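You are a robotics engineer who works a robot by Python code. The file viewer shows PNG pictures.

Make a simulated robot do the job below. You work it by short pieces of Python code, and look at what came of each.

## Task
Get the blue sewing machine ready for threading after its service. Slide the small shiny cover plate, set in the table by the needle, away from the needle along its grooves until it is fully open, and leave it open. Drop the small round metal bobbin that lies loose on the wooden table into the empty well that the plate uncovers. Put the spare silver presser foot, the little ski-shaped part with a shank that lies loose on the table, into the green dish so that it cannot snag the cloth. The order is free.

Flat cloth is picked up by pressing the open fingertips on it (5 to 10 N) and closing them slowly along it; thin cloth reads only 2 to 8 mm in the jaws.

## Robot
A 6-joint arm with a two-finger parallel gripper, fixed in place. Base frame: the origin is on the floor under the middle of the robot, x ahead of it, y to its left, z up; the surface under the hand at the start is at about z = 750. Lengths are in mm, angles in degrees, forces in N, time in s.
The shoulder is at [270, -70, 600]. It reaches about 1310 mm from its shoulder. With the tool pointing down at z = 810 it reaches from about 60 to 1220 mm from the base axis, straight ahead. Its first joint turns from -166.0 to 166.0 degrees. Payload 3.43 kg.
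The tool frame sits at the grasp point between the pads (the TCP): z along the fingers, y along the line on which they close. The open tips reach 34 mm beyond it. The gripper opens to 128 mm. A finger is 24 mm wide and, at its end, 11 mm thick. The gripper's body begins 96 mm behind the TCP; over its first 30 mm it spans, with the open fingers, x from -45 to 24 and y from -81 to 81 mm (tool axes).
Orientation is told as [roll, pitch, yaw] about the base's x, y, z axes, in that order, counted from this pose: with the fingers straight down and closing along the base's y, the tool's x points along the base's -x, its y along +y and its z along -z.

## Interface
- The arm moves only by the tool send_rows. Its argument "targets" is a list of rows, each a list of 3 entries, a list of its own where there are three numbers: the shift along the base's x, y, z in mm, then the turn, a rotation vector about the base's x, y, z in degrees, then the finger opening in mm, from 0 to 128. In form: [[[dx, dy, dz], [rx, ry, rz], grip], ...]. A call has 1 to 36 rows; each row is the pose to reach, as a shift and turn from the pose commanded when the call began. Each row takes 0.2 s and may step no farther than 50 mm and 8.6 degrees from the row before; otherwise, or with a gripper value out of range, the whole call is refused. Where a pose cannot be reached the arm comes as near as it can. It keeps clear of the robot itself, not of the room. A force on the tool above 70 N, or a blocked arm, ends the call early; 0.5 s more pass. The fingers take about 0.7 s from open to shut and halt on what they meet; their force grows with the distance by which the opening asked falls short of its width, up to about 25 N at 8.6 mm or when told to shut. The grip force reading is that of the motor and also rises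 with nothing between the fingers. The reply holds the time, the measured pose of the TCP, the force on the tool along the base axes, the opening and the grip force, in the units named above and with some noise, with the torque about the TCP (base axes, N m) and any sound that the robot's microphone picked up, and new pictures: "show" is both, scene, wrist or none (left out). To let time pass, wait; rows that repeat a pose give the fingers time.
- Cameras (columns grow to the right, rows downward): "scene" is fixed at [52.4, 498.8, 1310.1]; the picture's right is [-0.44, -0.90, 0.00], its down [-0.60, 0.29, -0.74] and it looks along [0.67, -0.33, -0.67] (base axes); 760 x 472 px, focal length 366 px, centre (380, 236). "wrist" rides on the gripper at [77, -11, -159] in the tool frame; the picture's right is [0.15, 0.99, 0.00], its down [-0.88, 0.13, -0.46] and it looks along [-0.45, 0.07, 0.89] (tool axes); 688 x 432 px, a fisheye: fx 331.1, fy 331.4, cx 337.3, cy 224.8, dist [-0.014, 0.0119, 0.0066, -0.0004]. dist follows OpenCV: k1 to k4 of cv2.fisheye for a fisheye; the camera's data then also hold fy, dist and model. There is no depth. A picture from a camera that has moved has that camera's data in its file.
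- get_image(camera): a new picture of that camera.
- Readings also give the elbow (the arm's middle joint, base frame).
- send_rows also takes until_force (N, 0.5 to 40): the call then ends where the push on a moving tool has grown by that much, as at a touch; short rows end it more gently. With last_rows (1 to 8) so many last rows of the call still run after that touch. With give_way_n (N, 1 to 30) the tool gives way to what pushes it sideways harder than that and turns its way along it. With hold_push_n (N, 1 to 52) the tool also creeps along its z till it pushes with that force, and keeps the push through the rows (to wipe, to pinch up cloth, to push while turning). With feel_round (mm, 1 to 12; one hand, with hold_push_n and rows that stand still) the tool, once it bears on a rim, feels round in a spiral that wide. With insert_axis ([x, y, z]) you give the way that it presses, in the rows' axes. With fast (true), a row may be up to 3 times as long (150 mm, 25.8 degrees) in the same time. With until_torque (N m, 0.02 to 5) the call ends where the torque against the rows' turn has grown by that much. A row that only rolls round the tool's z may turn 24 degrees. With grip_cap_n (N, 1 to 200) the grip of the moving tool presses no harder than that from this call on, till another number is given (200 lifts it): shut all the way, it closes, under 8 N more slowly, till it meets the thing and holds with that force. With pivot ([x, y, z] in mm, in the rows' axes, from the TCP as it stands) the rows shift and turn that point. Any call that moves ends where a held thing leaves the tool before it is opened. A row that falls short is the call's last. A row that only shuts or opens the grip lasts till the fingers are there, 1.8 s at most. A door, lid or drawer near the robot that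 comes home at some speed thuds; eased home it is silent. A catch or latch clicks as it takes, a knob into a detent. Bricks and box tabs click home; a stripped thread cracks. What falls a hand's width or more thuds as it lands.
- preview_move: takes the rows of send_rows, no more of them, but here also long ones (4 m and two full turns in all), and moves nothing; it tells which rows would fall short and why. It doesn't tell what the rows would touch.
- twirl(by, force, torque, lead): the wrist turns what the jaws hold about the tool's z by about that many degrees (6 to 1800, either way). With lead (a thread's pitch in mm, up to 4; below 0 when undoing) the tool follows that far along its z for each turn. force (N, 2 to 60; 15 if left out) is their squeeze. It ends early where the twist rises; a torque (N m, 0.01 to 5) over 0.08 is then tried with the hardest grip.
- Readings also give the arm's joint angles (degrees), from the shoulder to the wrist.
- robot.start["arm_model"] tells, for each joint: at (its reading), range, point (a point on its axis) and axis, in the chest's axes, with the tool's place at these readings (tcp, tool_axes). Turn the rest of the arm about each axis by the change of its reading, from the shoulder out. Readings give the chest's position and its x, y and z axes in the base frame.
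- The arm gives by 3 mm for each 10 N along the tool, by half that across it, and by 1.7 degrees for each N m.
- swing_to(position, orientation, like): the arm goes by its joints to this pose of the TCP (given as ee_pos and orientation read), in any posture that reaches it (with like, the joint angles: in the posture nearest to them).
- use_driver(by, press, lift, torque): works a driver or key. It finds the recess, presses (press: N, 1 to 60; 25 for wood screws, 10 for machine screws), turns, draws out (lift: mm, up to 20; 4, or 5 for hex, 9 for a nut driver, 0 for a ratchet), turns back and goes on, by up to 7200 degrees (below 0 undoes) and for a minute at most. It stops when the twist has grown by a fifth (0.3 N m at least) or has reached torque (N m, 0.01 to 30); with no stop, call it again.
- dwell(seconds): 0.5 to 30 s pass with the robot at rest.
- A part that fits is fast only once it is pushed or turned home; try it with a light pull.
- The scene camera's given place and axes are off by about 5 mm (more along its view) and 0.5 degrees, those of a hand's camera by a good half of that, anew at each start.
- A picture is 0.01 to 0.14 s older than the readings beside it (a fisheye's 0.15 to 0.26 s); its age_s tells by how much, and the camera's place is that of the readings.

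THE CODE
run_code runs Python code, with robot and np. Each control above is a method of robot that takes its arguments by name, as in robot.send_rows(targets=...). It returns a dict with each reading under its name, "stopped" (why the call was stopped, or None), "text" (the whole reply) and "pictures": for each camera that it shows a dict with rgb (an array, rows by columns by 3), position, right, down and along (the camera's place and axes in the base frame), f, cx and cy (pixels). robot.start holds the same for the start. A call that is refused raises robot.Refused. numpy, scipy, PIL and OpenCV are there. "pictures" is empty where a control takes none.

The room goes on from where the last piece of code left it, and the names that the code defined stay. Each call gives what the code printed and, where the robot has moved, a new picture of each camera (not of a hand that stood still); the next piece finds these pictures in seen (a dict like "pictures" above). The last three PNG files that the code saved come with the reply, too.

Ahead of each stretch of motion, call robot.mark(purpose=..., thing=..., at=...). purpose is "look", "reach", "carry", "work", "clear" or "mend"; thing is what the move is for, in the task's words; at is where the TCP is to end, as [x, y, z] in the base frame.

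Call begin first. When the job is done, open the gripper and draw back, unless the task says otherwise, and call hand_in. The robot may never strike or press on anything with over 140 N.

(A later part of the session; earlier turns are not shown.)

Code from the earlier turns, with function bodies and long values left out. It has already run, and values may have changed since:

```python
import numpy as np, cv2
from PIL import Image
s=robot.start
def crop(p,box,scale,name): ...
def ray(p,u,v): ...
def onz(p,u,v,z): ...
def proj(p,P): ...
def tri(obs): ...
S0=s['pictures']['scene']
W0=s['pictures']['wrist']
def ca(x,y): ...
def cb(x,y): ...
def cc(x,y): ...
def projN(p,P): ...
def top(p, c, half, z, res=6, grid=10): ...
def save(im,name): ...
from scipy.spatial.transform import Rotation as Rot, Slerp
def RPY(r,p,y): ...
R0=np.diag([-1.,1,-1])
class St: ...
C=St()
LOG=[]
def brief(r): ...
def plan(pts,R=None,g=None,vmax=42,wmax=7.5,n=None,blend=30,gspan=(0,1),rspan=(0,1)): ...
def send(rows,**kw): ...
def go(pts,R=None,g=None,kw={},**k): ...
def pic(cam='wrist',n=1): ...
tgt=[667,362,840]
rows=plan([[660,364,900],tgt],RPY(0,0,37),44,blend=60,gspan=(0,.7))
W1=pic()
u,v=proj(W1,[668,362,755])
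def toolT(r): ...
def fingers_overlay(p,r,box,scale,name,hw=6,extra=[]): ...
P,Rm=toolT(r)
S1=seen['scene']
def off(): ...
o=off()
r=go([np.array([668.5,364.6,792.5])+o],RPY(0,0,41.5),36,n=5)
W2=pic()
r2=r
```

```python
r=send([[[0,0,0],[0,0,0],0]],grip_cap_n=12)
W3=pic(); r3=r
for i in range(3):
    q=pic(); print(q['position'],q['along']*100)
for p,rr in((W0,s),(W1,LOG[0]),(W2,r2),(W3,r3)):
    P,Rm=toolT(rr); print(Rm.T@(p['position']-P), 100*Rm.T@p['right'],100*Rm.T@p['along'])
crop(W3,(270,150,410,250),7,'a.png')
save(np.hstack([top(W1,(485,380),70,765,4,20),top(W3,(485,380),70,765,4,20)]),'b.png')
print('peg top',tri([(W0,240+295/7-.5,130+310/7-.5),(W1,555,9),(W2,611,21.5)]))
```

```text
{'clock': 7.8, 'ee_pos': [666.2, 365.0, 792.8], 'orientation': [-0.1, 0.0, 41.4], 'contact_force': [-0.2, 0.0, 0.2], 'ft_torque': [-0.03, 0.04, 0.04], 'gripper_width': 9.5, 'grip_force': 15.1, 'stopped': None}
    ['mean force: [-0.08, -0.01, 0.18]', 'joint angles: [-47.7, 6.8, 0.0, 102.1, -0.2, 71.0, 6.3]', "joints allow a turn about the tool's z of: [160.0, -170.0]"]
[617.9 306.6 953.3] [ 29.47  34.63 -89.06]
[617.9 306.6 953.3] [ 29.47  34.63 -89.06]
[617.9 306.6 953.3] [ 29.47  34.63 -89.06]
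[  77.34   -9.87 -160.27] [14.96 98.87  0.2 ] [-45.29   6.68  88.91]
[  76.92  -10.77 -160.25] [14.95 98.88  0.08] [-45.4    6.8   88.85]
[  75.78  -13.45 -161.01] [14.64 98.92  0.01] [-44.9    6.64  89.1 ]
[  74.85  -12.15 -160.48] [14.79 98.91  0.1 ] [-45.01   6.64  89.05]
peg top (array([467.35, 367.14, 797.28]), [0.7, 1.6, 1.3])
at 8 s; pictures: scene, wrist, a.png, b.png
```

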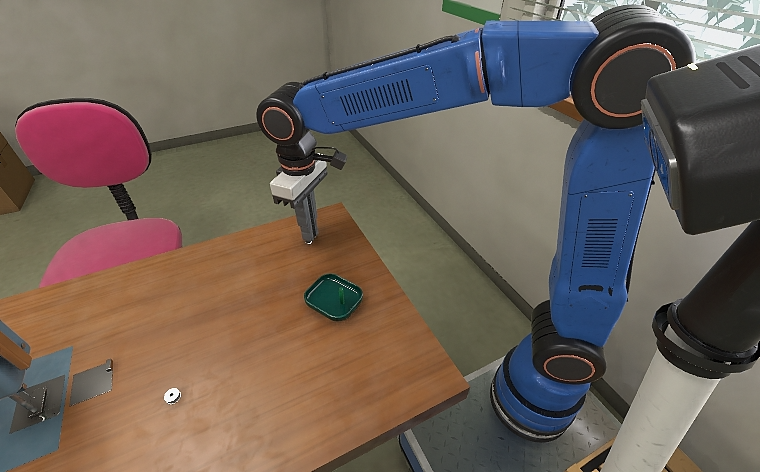

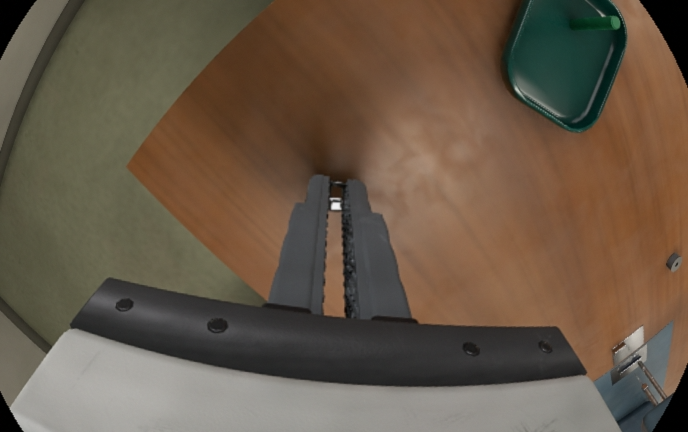

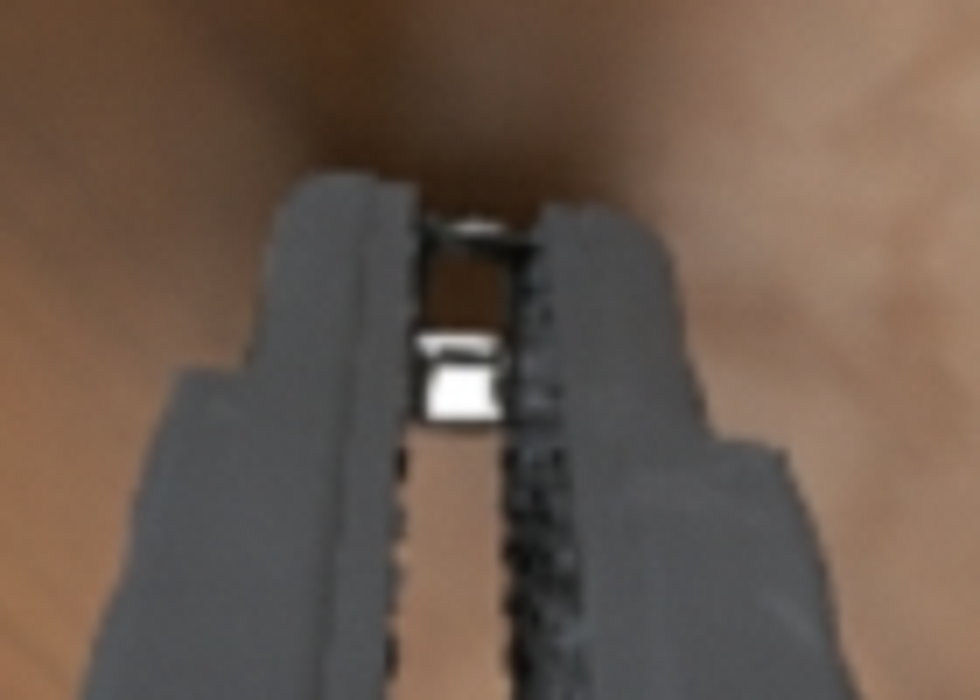

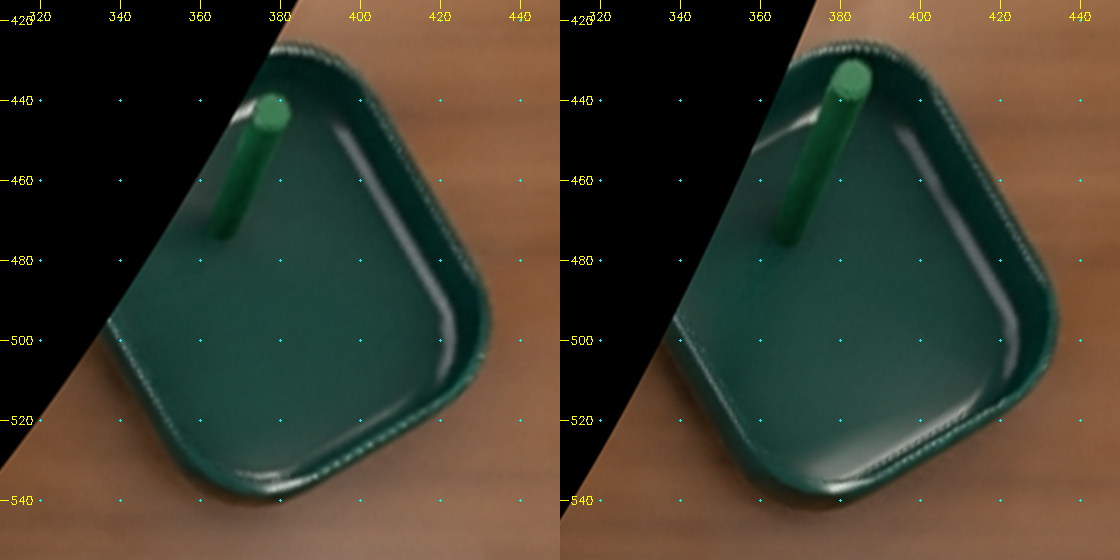

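```python
zg=C.p[2]
robot.mark(purpose='carry',thing='spare presser foot',at=[496,386,797])
r=go([[C.p[0]-4,C.p[1],zg+50],[498,386,zg+50],[496,386,zg+14]],blend=30)
W4=pic(); r4=r
crop(W4,(230,100,450,280),5,'a.png')
print('peg base', tri([(W3,572,22.5),(W0,240+318/7-.5,130+252/7-.5)]))
```

```text
{'clock': 10.0, 'ee_pos': [493.6, 386.9, 807.5], 'orientation': [-0.2, -0.1, 41.4], 'contact_force': [-1.2, -0.5, 0.5], 'ft_torque': [0.0, -0.01, -0.02], 'gripper_width': 9.5, 'grip_force': 14.9, 'stopped': None}
    ['joint angles: [-64.0, -1.4, 0.0, 109.9, -0.2, 71.5, 22.7]', "joints allow a turn about the tool's z of: [150.0, -190.0]"]
peg base (array([467.  , 366.62, 757.61]), [1.2, 1.2])
at 10 s; pictures: scene, wrist, a.png
```

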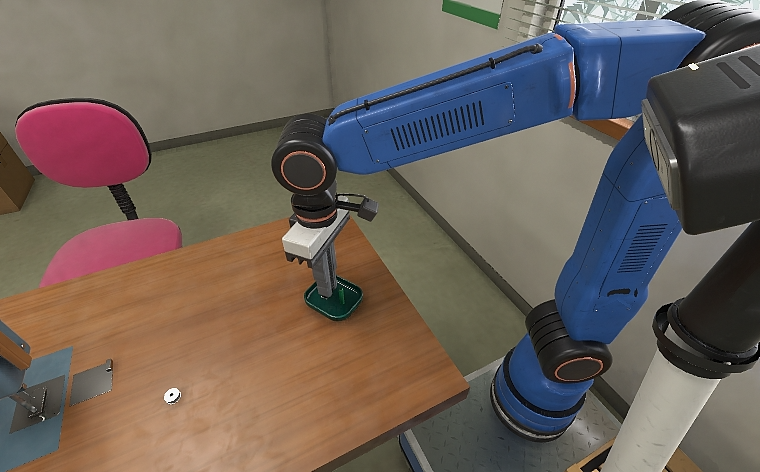

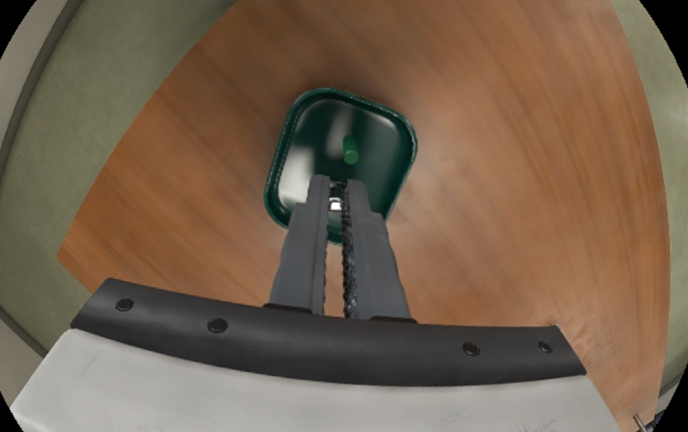

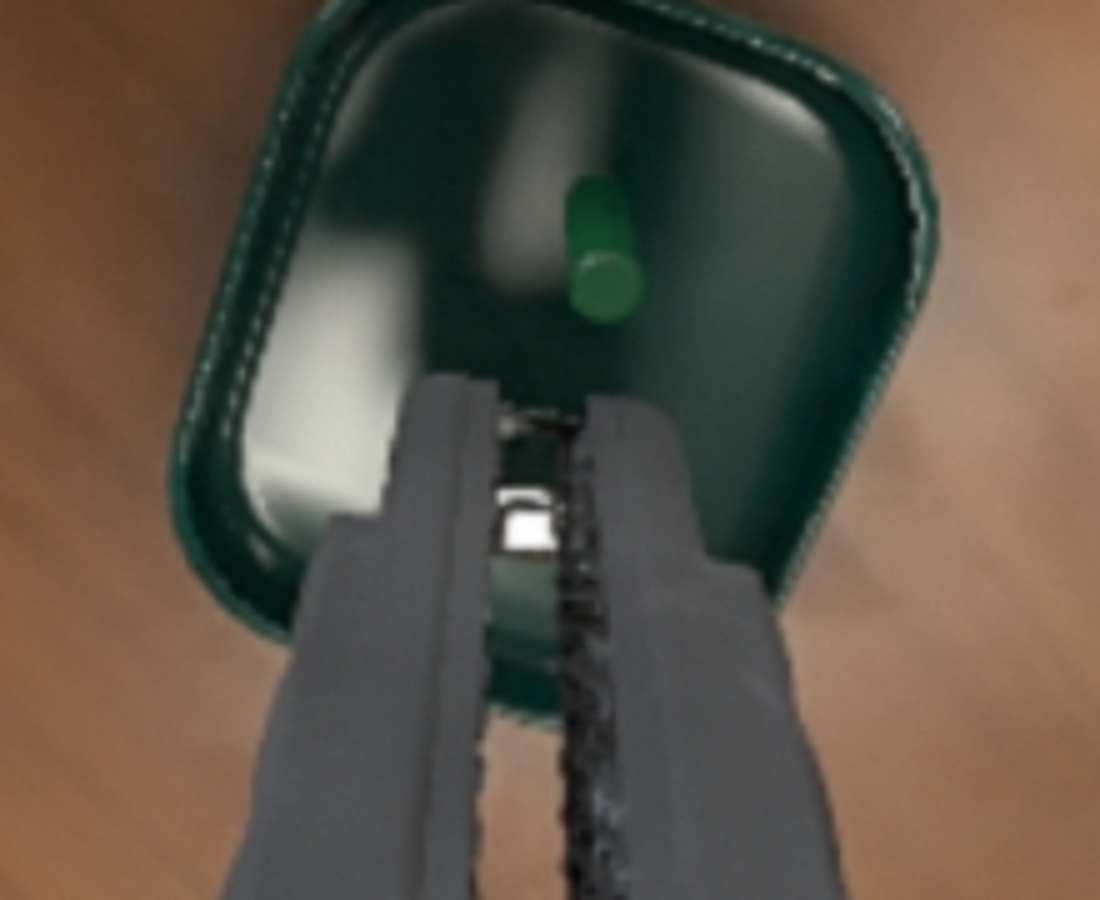

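```python
pairsTR=[(W0,s),(W1,LOG[0]),(W2,r2),(W3,r3),(W4,r4)]
def camR(p): return np.array([p['right'],p['down'],p['along']]).T
def calib():
    global cT,cR
    cR=Rot.from_matrix([toolT(rr)[1].T@camR(p) for p,rr in pairsTR]).mean().as_matrix()
    ts=[(camR(p)@cR.T).T@(p['position']-toolT(rr)[0]) for p,rr in pairsTR]
    cT=np.mean(ts,0); return np.array(ts)
print(calib(),cT)
def tcp(p):
    Rm=camR(p)@cR.T; return p['position']-Rm@cT, Rm
for p,rr in pairsTR: print(tcp(p)[0], Rot.from_matrix(tcp(p)[1]@R0).as_euler('xyz',degrees=True))
print(C.p)
r=send([[[0,0,-2.*i],[0,0,0],0] for i in range(1,9)],until_force=2.5)
W5=pic(); pairsTR.append((W5,r)); print(tcp(W5)[0])
crop(W5,(230,100,450,280),5,'a.png')
```

```text
[[  76.97   -9.97 -160.44]
 [  76.36  -10.66 -160.54]
 [  76.11  -13.61 -160.84]
 [  74.98  -12.3  -160.4 ]
 [  78.26  -12.91 -159.79]] [  76.54  -11.89 -160.4 ]
[ 380.47  437.12 1102.65] [ 0.12  0.06 -0.  ]
[665.3  363.5  842.21] [-0.1  -0.11 37.2 ]
[667.96 363.49 793.05] [ 0.19 -0.08 41.31]
[667.63 365.72 792.81] [-0.15  0.05 41.4 ]
[492.98 385.   806.88] [-0.05  0.08 41.3 ]
[496.  386.  804.4]
{'clock': 11.9, 'ee_pos': [495.1, 386.3, 796.9], 'orientation': [-0.1, 0.0, 41.4], 'contact_force': [-0.3, 0.7, 0.2], 'ft_torque': [-0.01, -0.02, -0.02], 'gripper_width': 9.5, 'grip_force': 15.1, 'stopped': "stopped in row 7: the force on the tool changed by as much as was asked; the commanded pose now lies on the row's line, as far along as the tool got"}
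    ['joint angles: [-63.9, -1.1, 0.0, 110.9, -0.1, 70.2, 22.5]', "joints allow a turn about the tool's z of: [150.0, -190.0]", "stopped in row 7: the force on the tool changed by as much as was asked; the commanded pose now lies on the row's line, as far along as the tool got"]
[493.29 385.12 797.79]
at 12 s; pictures: scene, wrist, a.png
```

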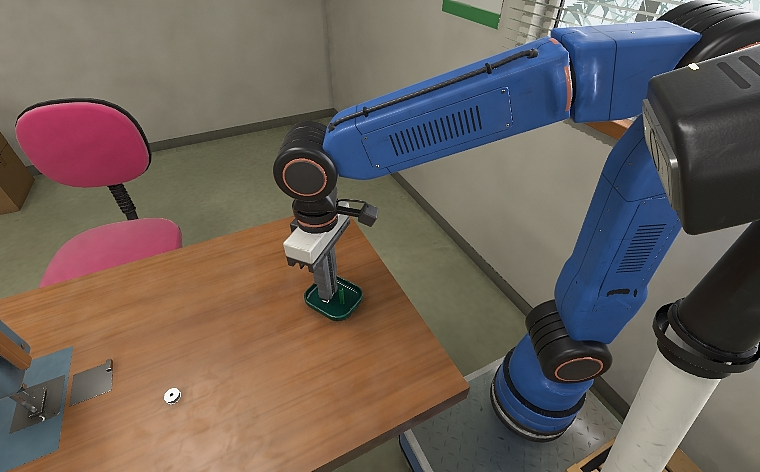

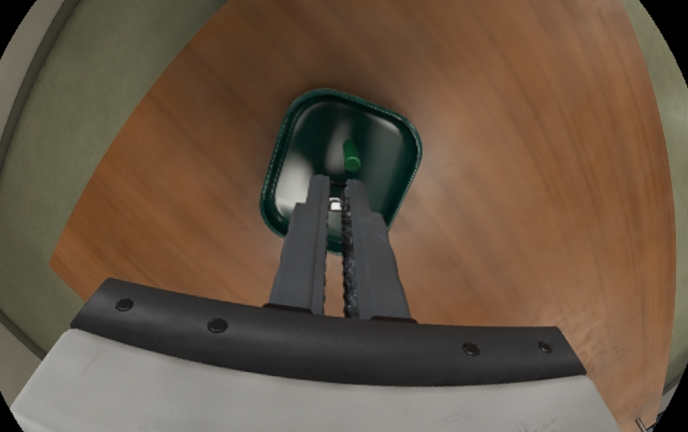

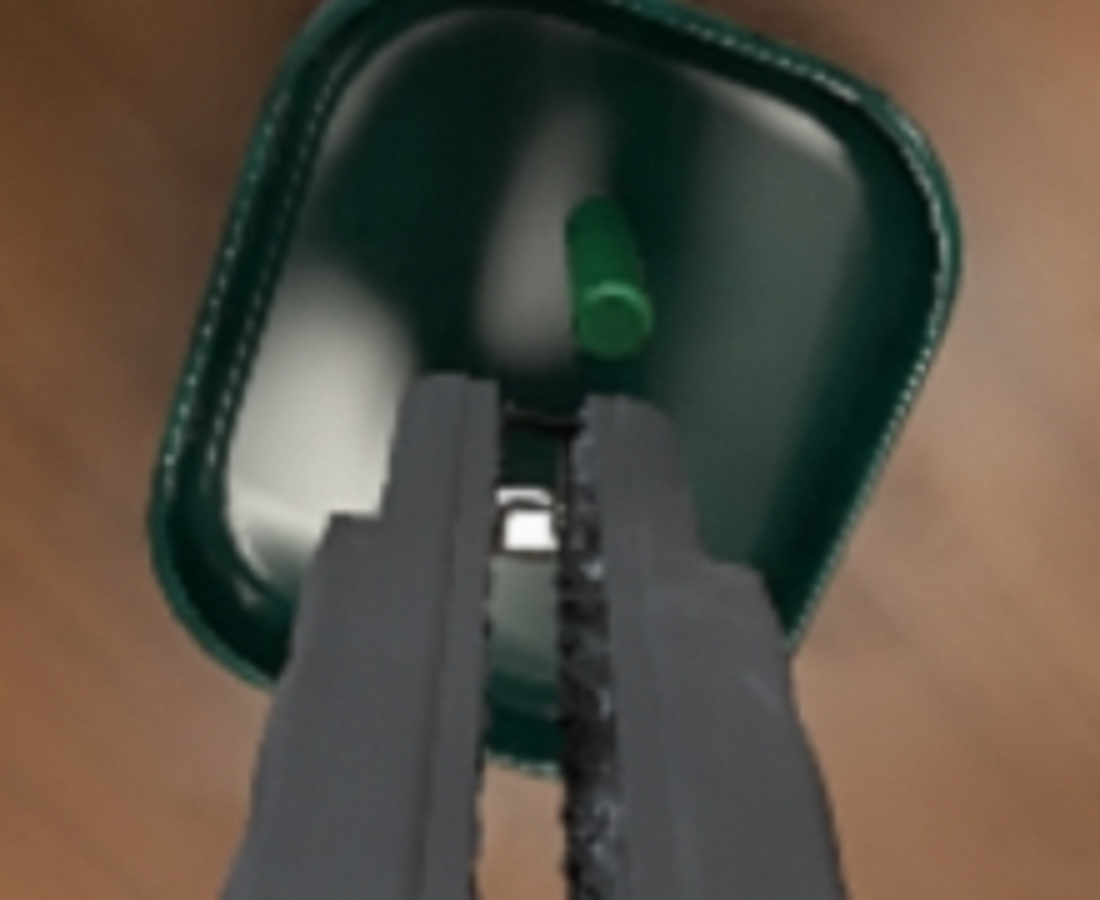

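```python
crop(W1,(568,272,688,432),7,'a.png')
crop(W0,(520,200,688,340),7,'b.png')
print('screw low',tri([(S0,*ca(111,229)),(W0,*cc(537,633))]))
def ony(p,u,v,y):
    o,d=ray(p,u,v); return o+d*(y-o[1])/d[1]
for nm,q in dict(screw_lo=(537,633),screw_hi=(770,718),top1=(840,715),top2=(765,920),bot1=(585,465),bot2=(505,640),br1=(555,522),br2=(538,562),br3=(658,682),br4=(680,635)).items():
    print(nm,ony(W0,*cc(*q),825))
```

```text
screw low (array([518.17, 823.64, 855.21]), [1.7, 1.7])
screw_lo [518.94 825.   851.43]
screw_hi [478.46 825.   963.56]
top1 [462.11 825.   986.44]
top2 [ 523.34  825.   1000.63]
bot1 [459.36 825.   839.14]
bot2 [530.69 825.   837.31]
br1 [483.18 825.   836.13]
br2 [499.11 825.   836.27]
br3 [497.69 825.   914.9 ]
br4 [480.57 825.   914.43]
at 12 s; pictures: a.png, b.png
```

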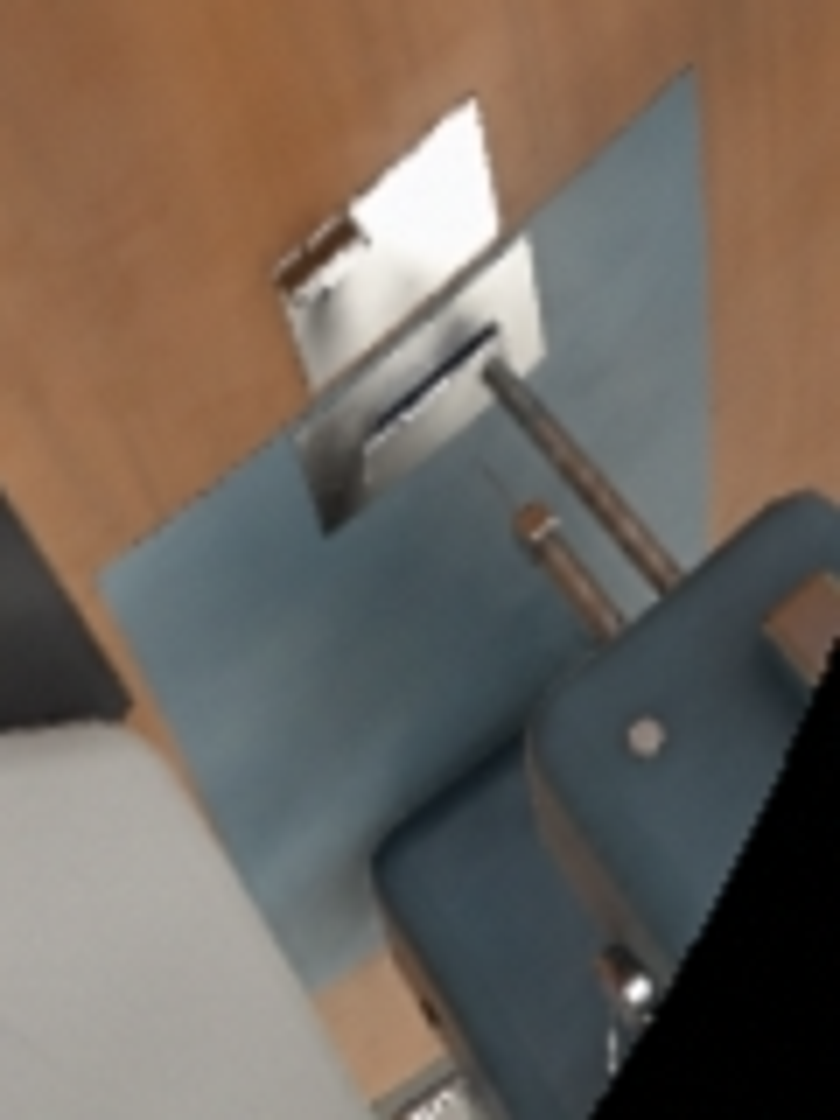

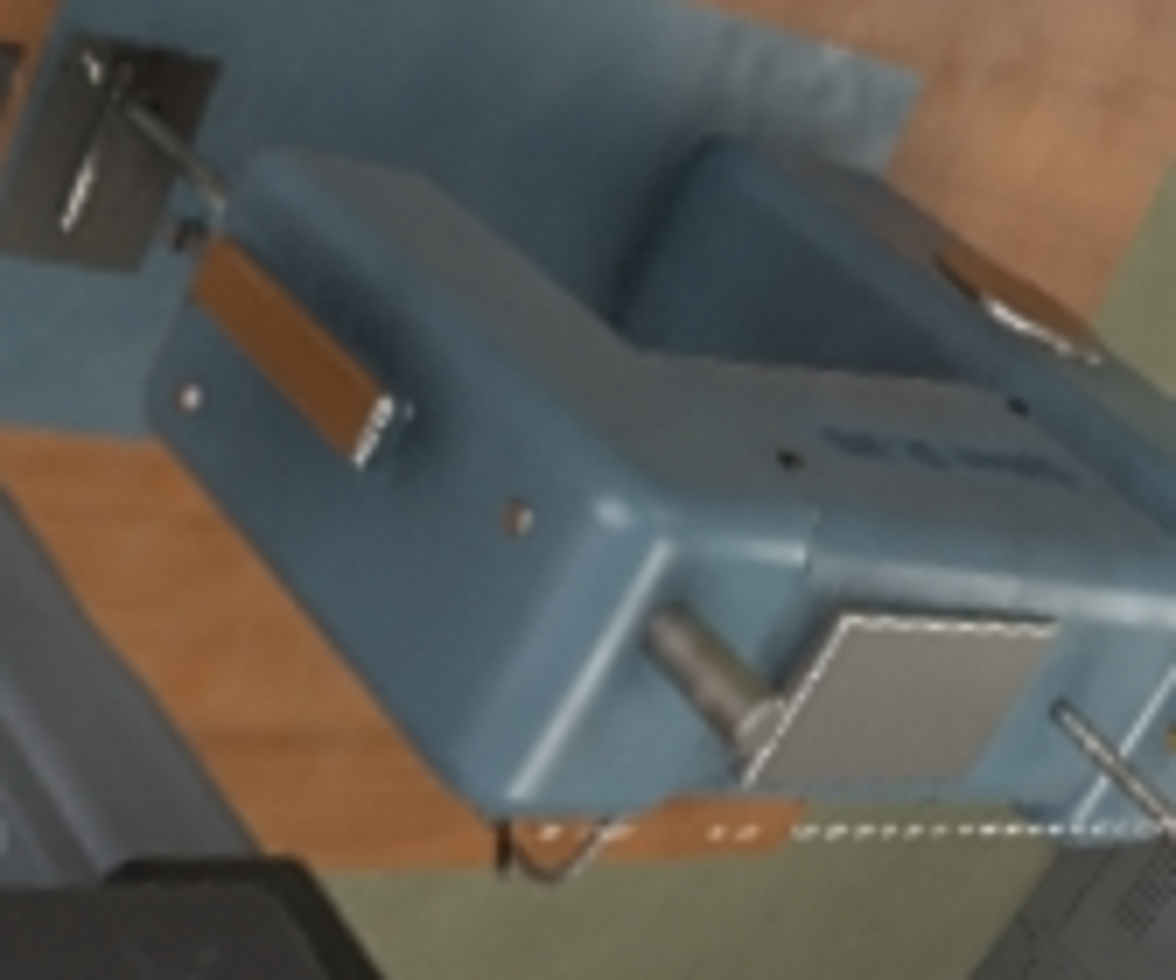

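```python
def c1(x,y): return (568+x/7-.5,272+y/7-.5)
print('lever',tri([(W1,*c1(765,625)),(W0,*cc(538,562))]),tri([(W1,*c1(828,572)),(W0,*cc(555,522))]))
print('lever3',tri([(W1,*c1(765,625)),(W0,*cc(538,562)),(S0,*ca(159,290))]))
print('screw',tri([(W1,*c1(645,737)),(W0,*cc(537,633))]))
Rt=Rot.from_euler('x',15,degrees=True)*RPY(0,0,90)
zt=Rt.apply([0,0,-1])
def fromtip(T): return np.array(T,float)-34*zt
C.p=np.array([496,386,795.0])
O=np.array([2.2,0.3,-2.3])   # my commanded bookkeeping minus true
tgt=fromtip([518,772,790])
g0=C.g; C.g=24
rows=plan([[496,388,865],[515,700,865],tgt+O],Rt,0,blend=35,gspan=(.4,.85),rspan=(.08,.9))
C.g=g0
print(len(rows),robot.preview_move(targets=rows)['text'])
for q in rows: print(np.array(q[0])+C.p,np.array(q[1]),round(q[2]))
```

```text
lever (array([486.17, 797.86, 865.8 ]), [0.6, 0.6]) (array([470.74, 796.75, 866.68]), [0.4, 0.4])
lever3 (array([485.53, 802.76, 863.39]), [1.4, 2.9, 2.3])
screw (array([513.92, 814.88, 862.62]), [0.8, 0.8])
16 every row is in reach
[496.   386.14 800.  ] [ 0. -0.  0.] 24
[496.   386.55 814.13] [ 0. -0.  0.] 24
[496.02 387.46 836.07] [ 0.21 -0.1   0.72] 24
[496.81 401.22 859.84] [ 1.31 -0.59  4.48] 24
[498.8  433.98 865.  ] [ 2.61 -1.18  8.93] 24
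[501.09 471.53 865.  ] [ 4.06 -1.83 13.9 ] 24
[503.53 511.68 865.  ] [ 5.61 -2.53 19.21] 22
[506.06 553.14 865.  ] [ 7.22 -3.25 24.7 ] 19
[508.58 594.6  865.  ] [ 8.82 -3.97 30.18] 15
[511.03 634.75 865.  ] [10.37 -4.67 35.49] 12
[513.32 672.3  864.76] [11.82 -5.33 40.46] 9
[515.53 705.02 857.63] [13.12 -5.91 44.91] 5
[517.45 729.91 844.06] [14.09 -6.35 48.22] 2
[518.92 747.86 831.49] [14.09 -6.35 48.22] 0
[519.87 759.41 823.4 ] [14.09 -6.35 48.22] 0
[520.2  763.5  820.54] [14.09 -6.35 48.22] 0
at 12 s; pictures: scene, wrist
```

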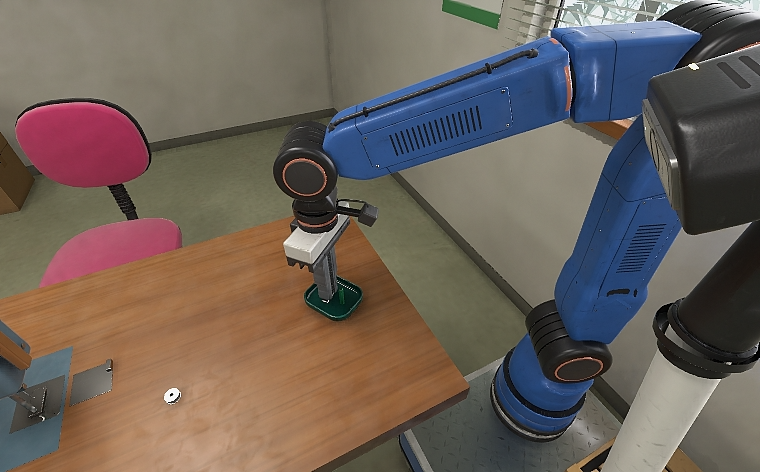

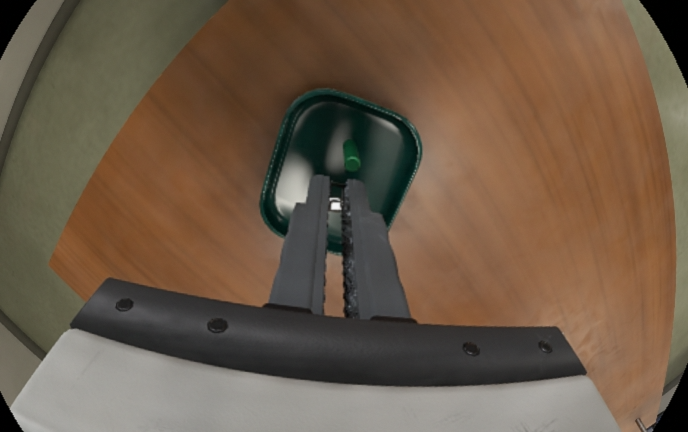

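```python
Rt=Rot.from_euler('x',20,degrees=True)*RPY(0,0,90)
zt=Rt.apply([0,0,-1])
robot.mark(purpose='clear',thing='spare presser foot',at=[494,386,850])
r=send([[[0,0,0],[0,0,0],24]])
tgt=fromtip([517,768,784])
rows=plan([[496,388,862],[515,700,850],tgt+O],Rt,0,blend=35,gspan=(.4,.85),rspan=(.08,.9))
robot.mark(purpose='reach',thing='cover plate',at=fromtip([517,774,757]).round().tolist())
r=send(rows)
W6=pic(n=3); r6=r; pairsTR.append((W6,r)); print(tcp(W6)[0],C.p)
save(top(W6,(500,775),60,751,8),'a.png')
crop(seen['scene'],(270,230,400,340),7,'b.png')
fingers_overlay(W6,r,(270,120,430,240),7,'c.png')
```

```text
{'clock': 12.6, 'ee_pos': [494.1, 386.9, 797.2], 'orientation': [-0.1, 0.0, 41.4], 'contact_force': [0.1, 0.0, -1.3], 'ft_torque': [-0.03, 0.0, 0.02], 'gripper_width': 24.3, 'grip_force': 0.0, 'stopped': None}
    ['mean force: [-0.15, -0.22, 0.27]', 'joint angles: [-64.0, -1.0, 0.0, 110.8, -0.1, 70.3, 22.5]', "joints allow a turn about the tool's z of: [150.0, -190.0]"]
{'clock': 16.6, 'ee_pos': [517.0, 757.9, 816.5], 'orientation': [-0.1, -20.0, 90.3], 'contact_force': [0.6, 0.0, 0.6], 'ft_torque': [-0.02, 0.02, 0.02], 'gripper_width': 0.6, 'grip_force': 0.0, 'stopped': None}
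    ['joint angles: [-71.7, 26.1, 0.0, 73.7, 6.9, 61.3, -20.8]', "joints allow a turn about the tool's z of: [190.0, -150.0]"]
[516.38 757.09 816.57] [519.2  756.67 813.65]
at 17 s; pictures: scene, wrist, a.png, b.png, c.png
```

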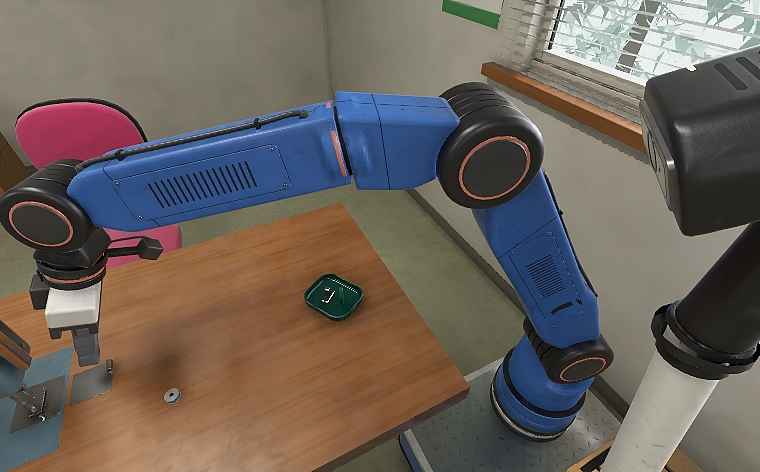

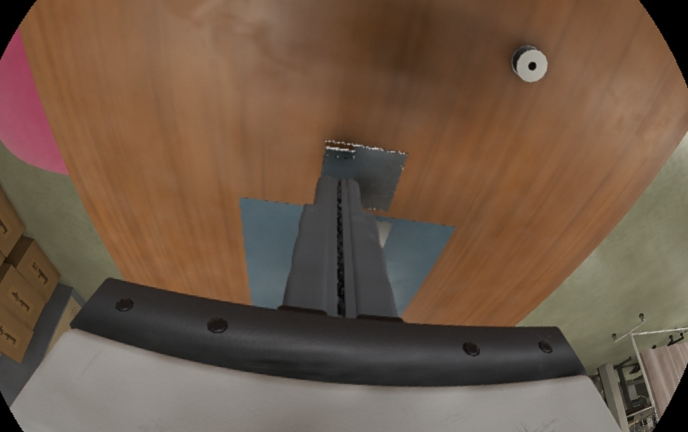

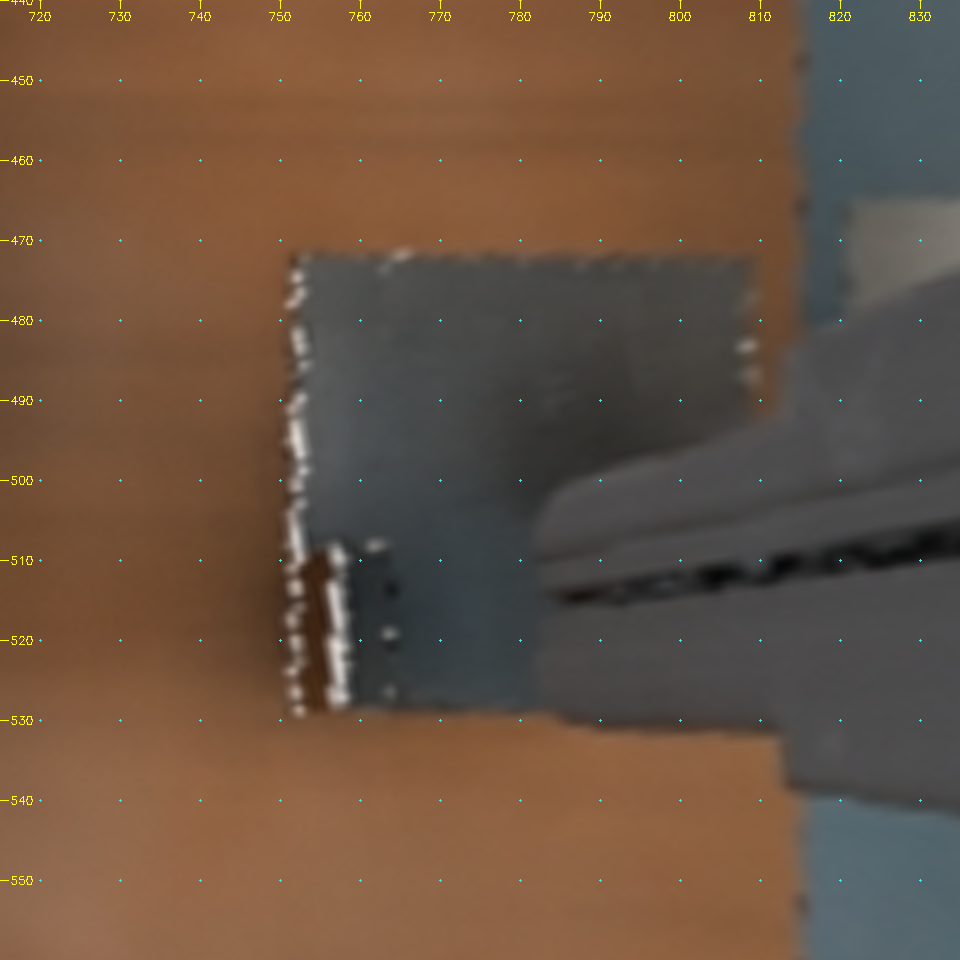

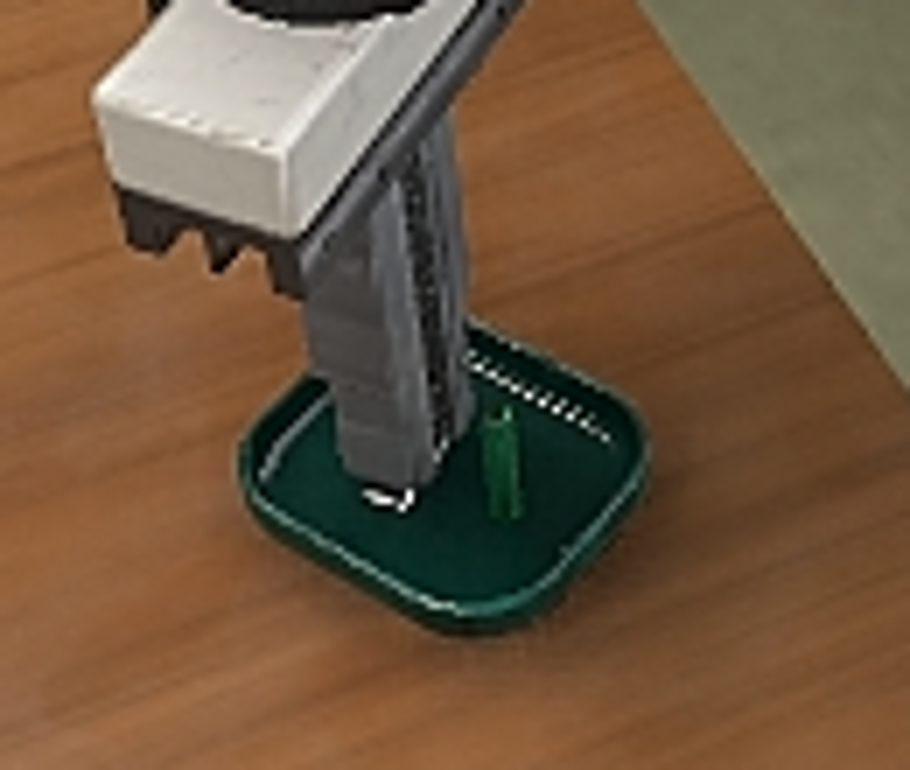

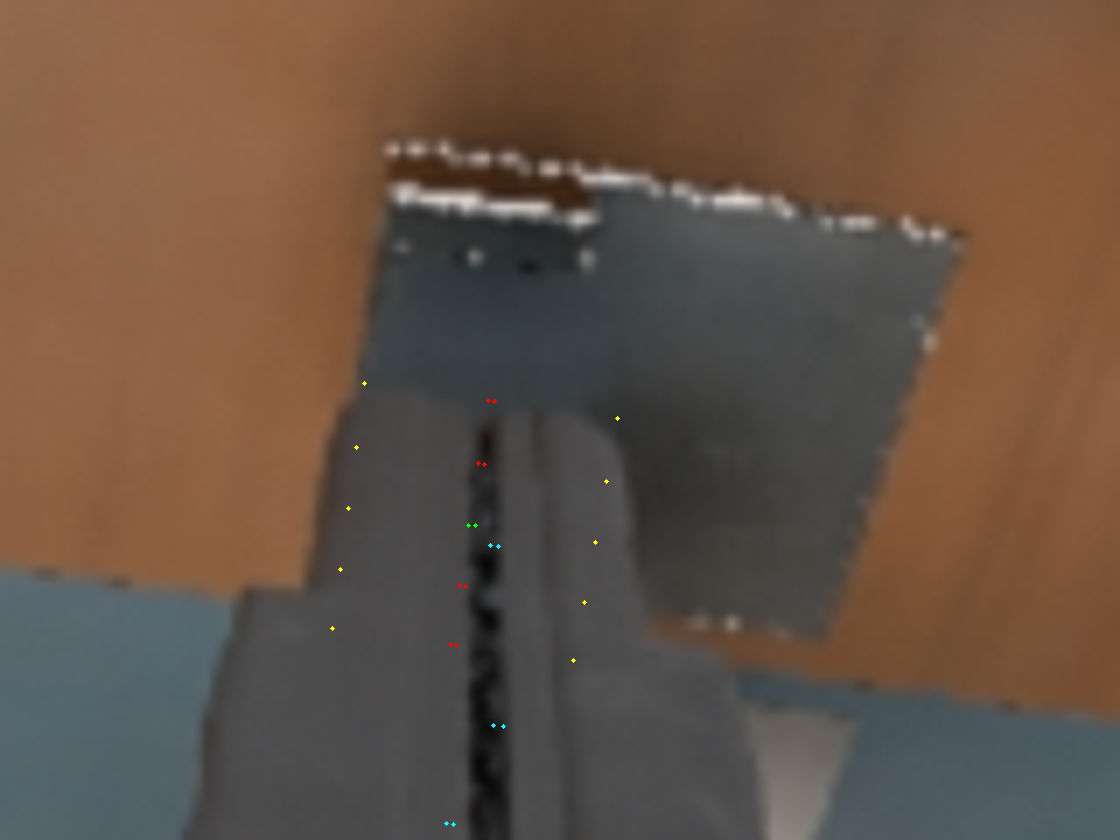

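```python
S6=pic('scene',3)
P,Rm=tcp(W6)
box=(0,230,150,420);sc=6
im=np.array(crop(S6,box,sc,'a.png'))
def px(p,X,box,sc): 
    u,v=proj(p,X); return (int(round((u+.5-box[0])*sc)),int(round((v+.5-box[1])*sc)))
dS=np.array([0.5,7.5,0])
def wire(im,p,P,Rm,xr,yr,zr,col,box,sc):
    import itertools
    cs=list(itertools.product(xr,yr,zr))
    for a in cs:
        for b in cs:
            if sum(np.array(a)!=np.array(b))==1: cv2.line(im,px(p,P+Rm@a,box,sc),px(p,P+Rm@b,box,sc),col,1)
wire(im,S6,P+dS,Rm,(-45,24),(-81,81),(-96,-126),(255,0,0),box,sc)
wire(im,S6,P+dS,Rm,(-12,12),(-11,11),(34,0),(0,255,0),box,sc)
wire(im,S6,P+dS,Rm,(-70,-45),(-20,20),(-126,-170),(0,255,255),box,sc)
save(im,'a.png')
crop(S6,(290,260,380,330),10,'b.png')
crop(S1,(240,90,360,220),7,'c.png')
```

```text
at 17 s; pictures: a.png, b.png, c.png
```

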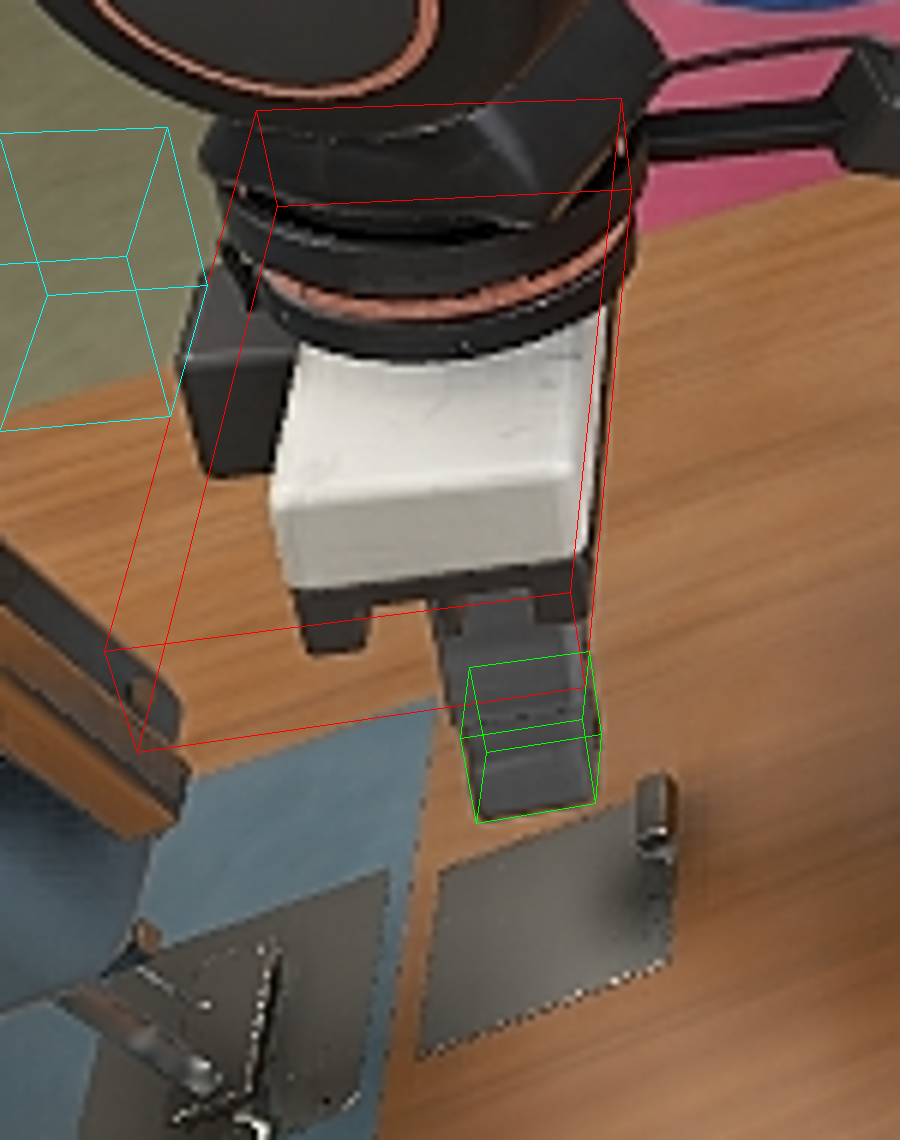

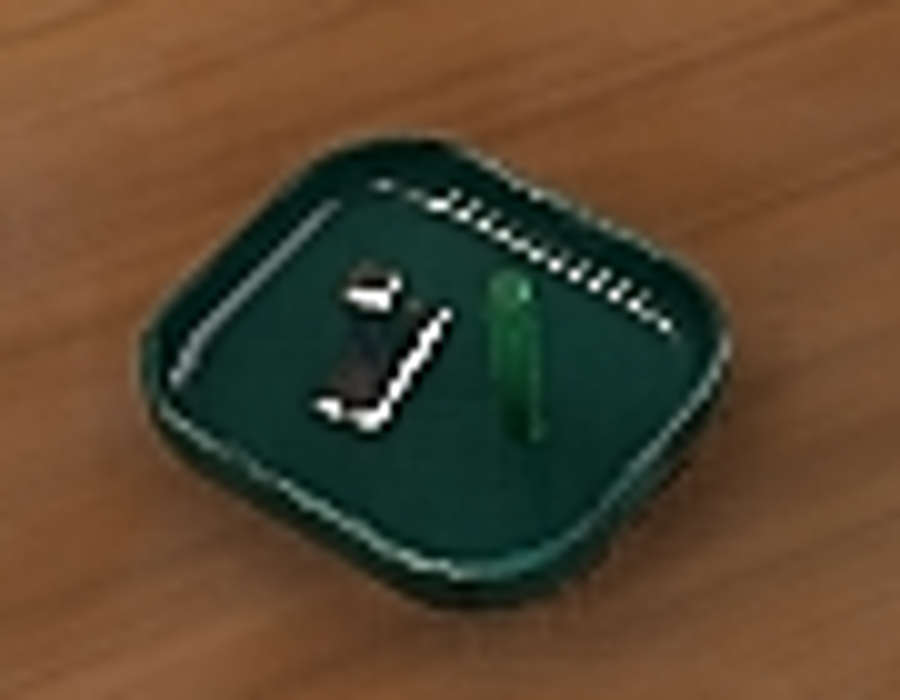

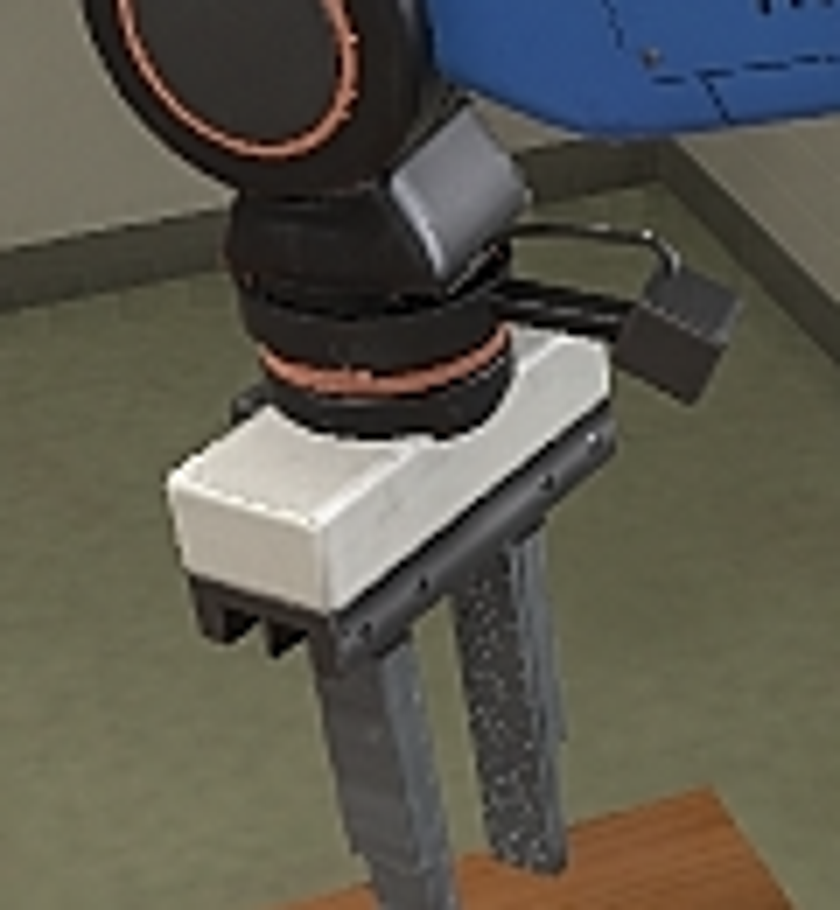

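```python
calib(); print(cT)
O=np.array([2.4,-0.5,-2.7])
def send(rows,**kw):
    r=robot.send_rows(targets=rows,**kw)
    p0=C.p.copy()
    if r['stopped'] is None:
        C.p=C.p+np.array(rows[-1][0]); C.R=Rot.from_rotvec(rows[-1][1],degrees=True)*C.R
    else:
        est=tcp(pic())[0]+O-p0
        pts=np.array([[0,0,0]]+[q[0] for q in rows],float); best=None
        for a,b in zip(pts[:-1],pts[1:]):
            d=b-a; t=np.clip((est-a)@d/max(d@d,1e-9),0,1); q=a+t*d
            if best is None or np.linalg.norm(q-est)<np.linalg.norm(best-est): best=q
        C.p=p0+best
    C.g=rows[-1][2]; C.last=r; LOG.append(r); brief(r); return r
r=go([fromtip([518,775.5,770])+O,fromtip([518,775.5,757.3])+O],n=7,blend=8,kw=dict(until_force=3))
W7=pic(n=3); r7=r; pairsTR.append((W7,r)); P,Rm=tcp(W7); print(P,C.p,'corner',P+Rm@[12,0,34])
crop(W7,(270,120,430,240),7,'a.png')
S7=pic('scene',3);crop(S7,(0,300,150,430),7,'b.png')
```

```text
[  76.83  -11.73 -160.64]
{'clock': 18.5, 'ee_pos': [521.5, 763.6, 787.6], 'orientation': [-0.1, -19.8, 90.0], 'contact_force': [0.4, 0.7, 0.4], 'ft_torque': [0.01, 0.0, 0.01], 'gripper_width': 0.6, 'grip_force': 0.0, 'stopped': None}
    ['joint angles: [-71.6, 27.2, 0.0, 75.3, 7.1, 58.7, -21.2]', "joints allow a turn about the tool's z of: [190.0, -150.0]"]
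[519.39 764.83 787.51] [520.4  763.37 786.55] corner [519.38 765.1  751.45]
at 18 s; pictures: scene, wrist, a.png, b.png
```

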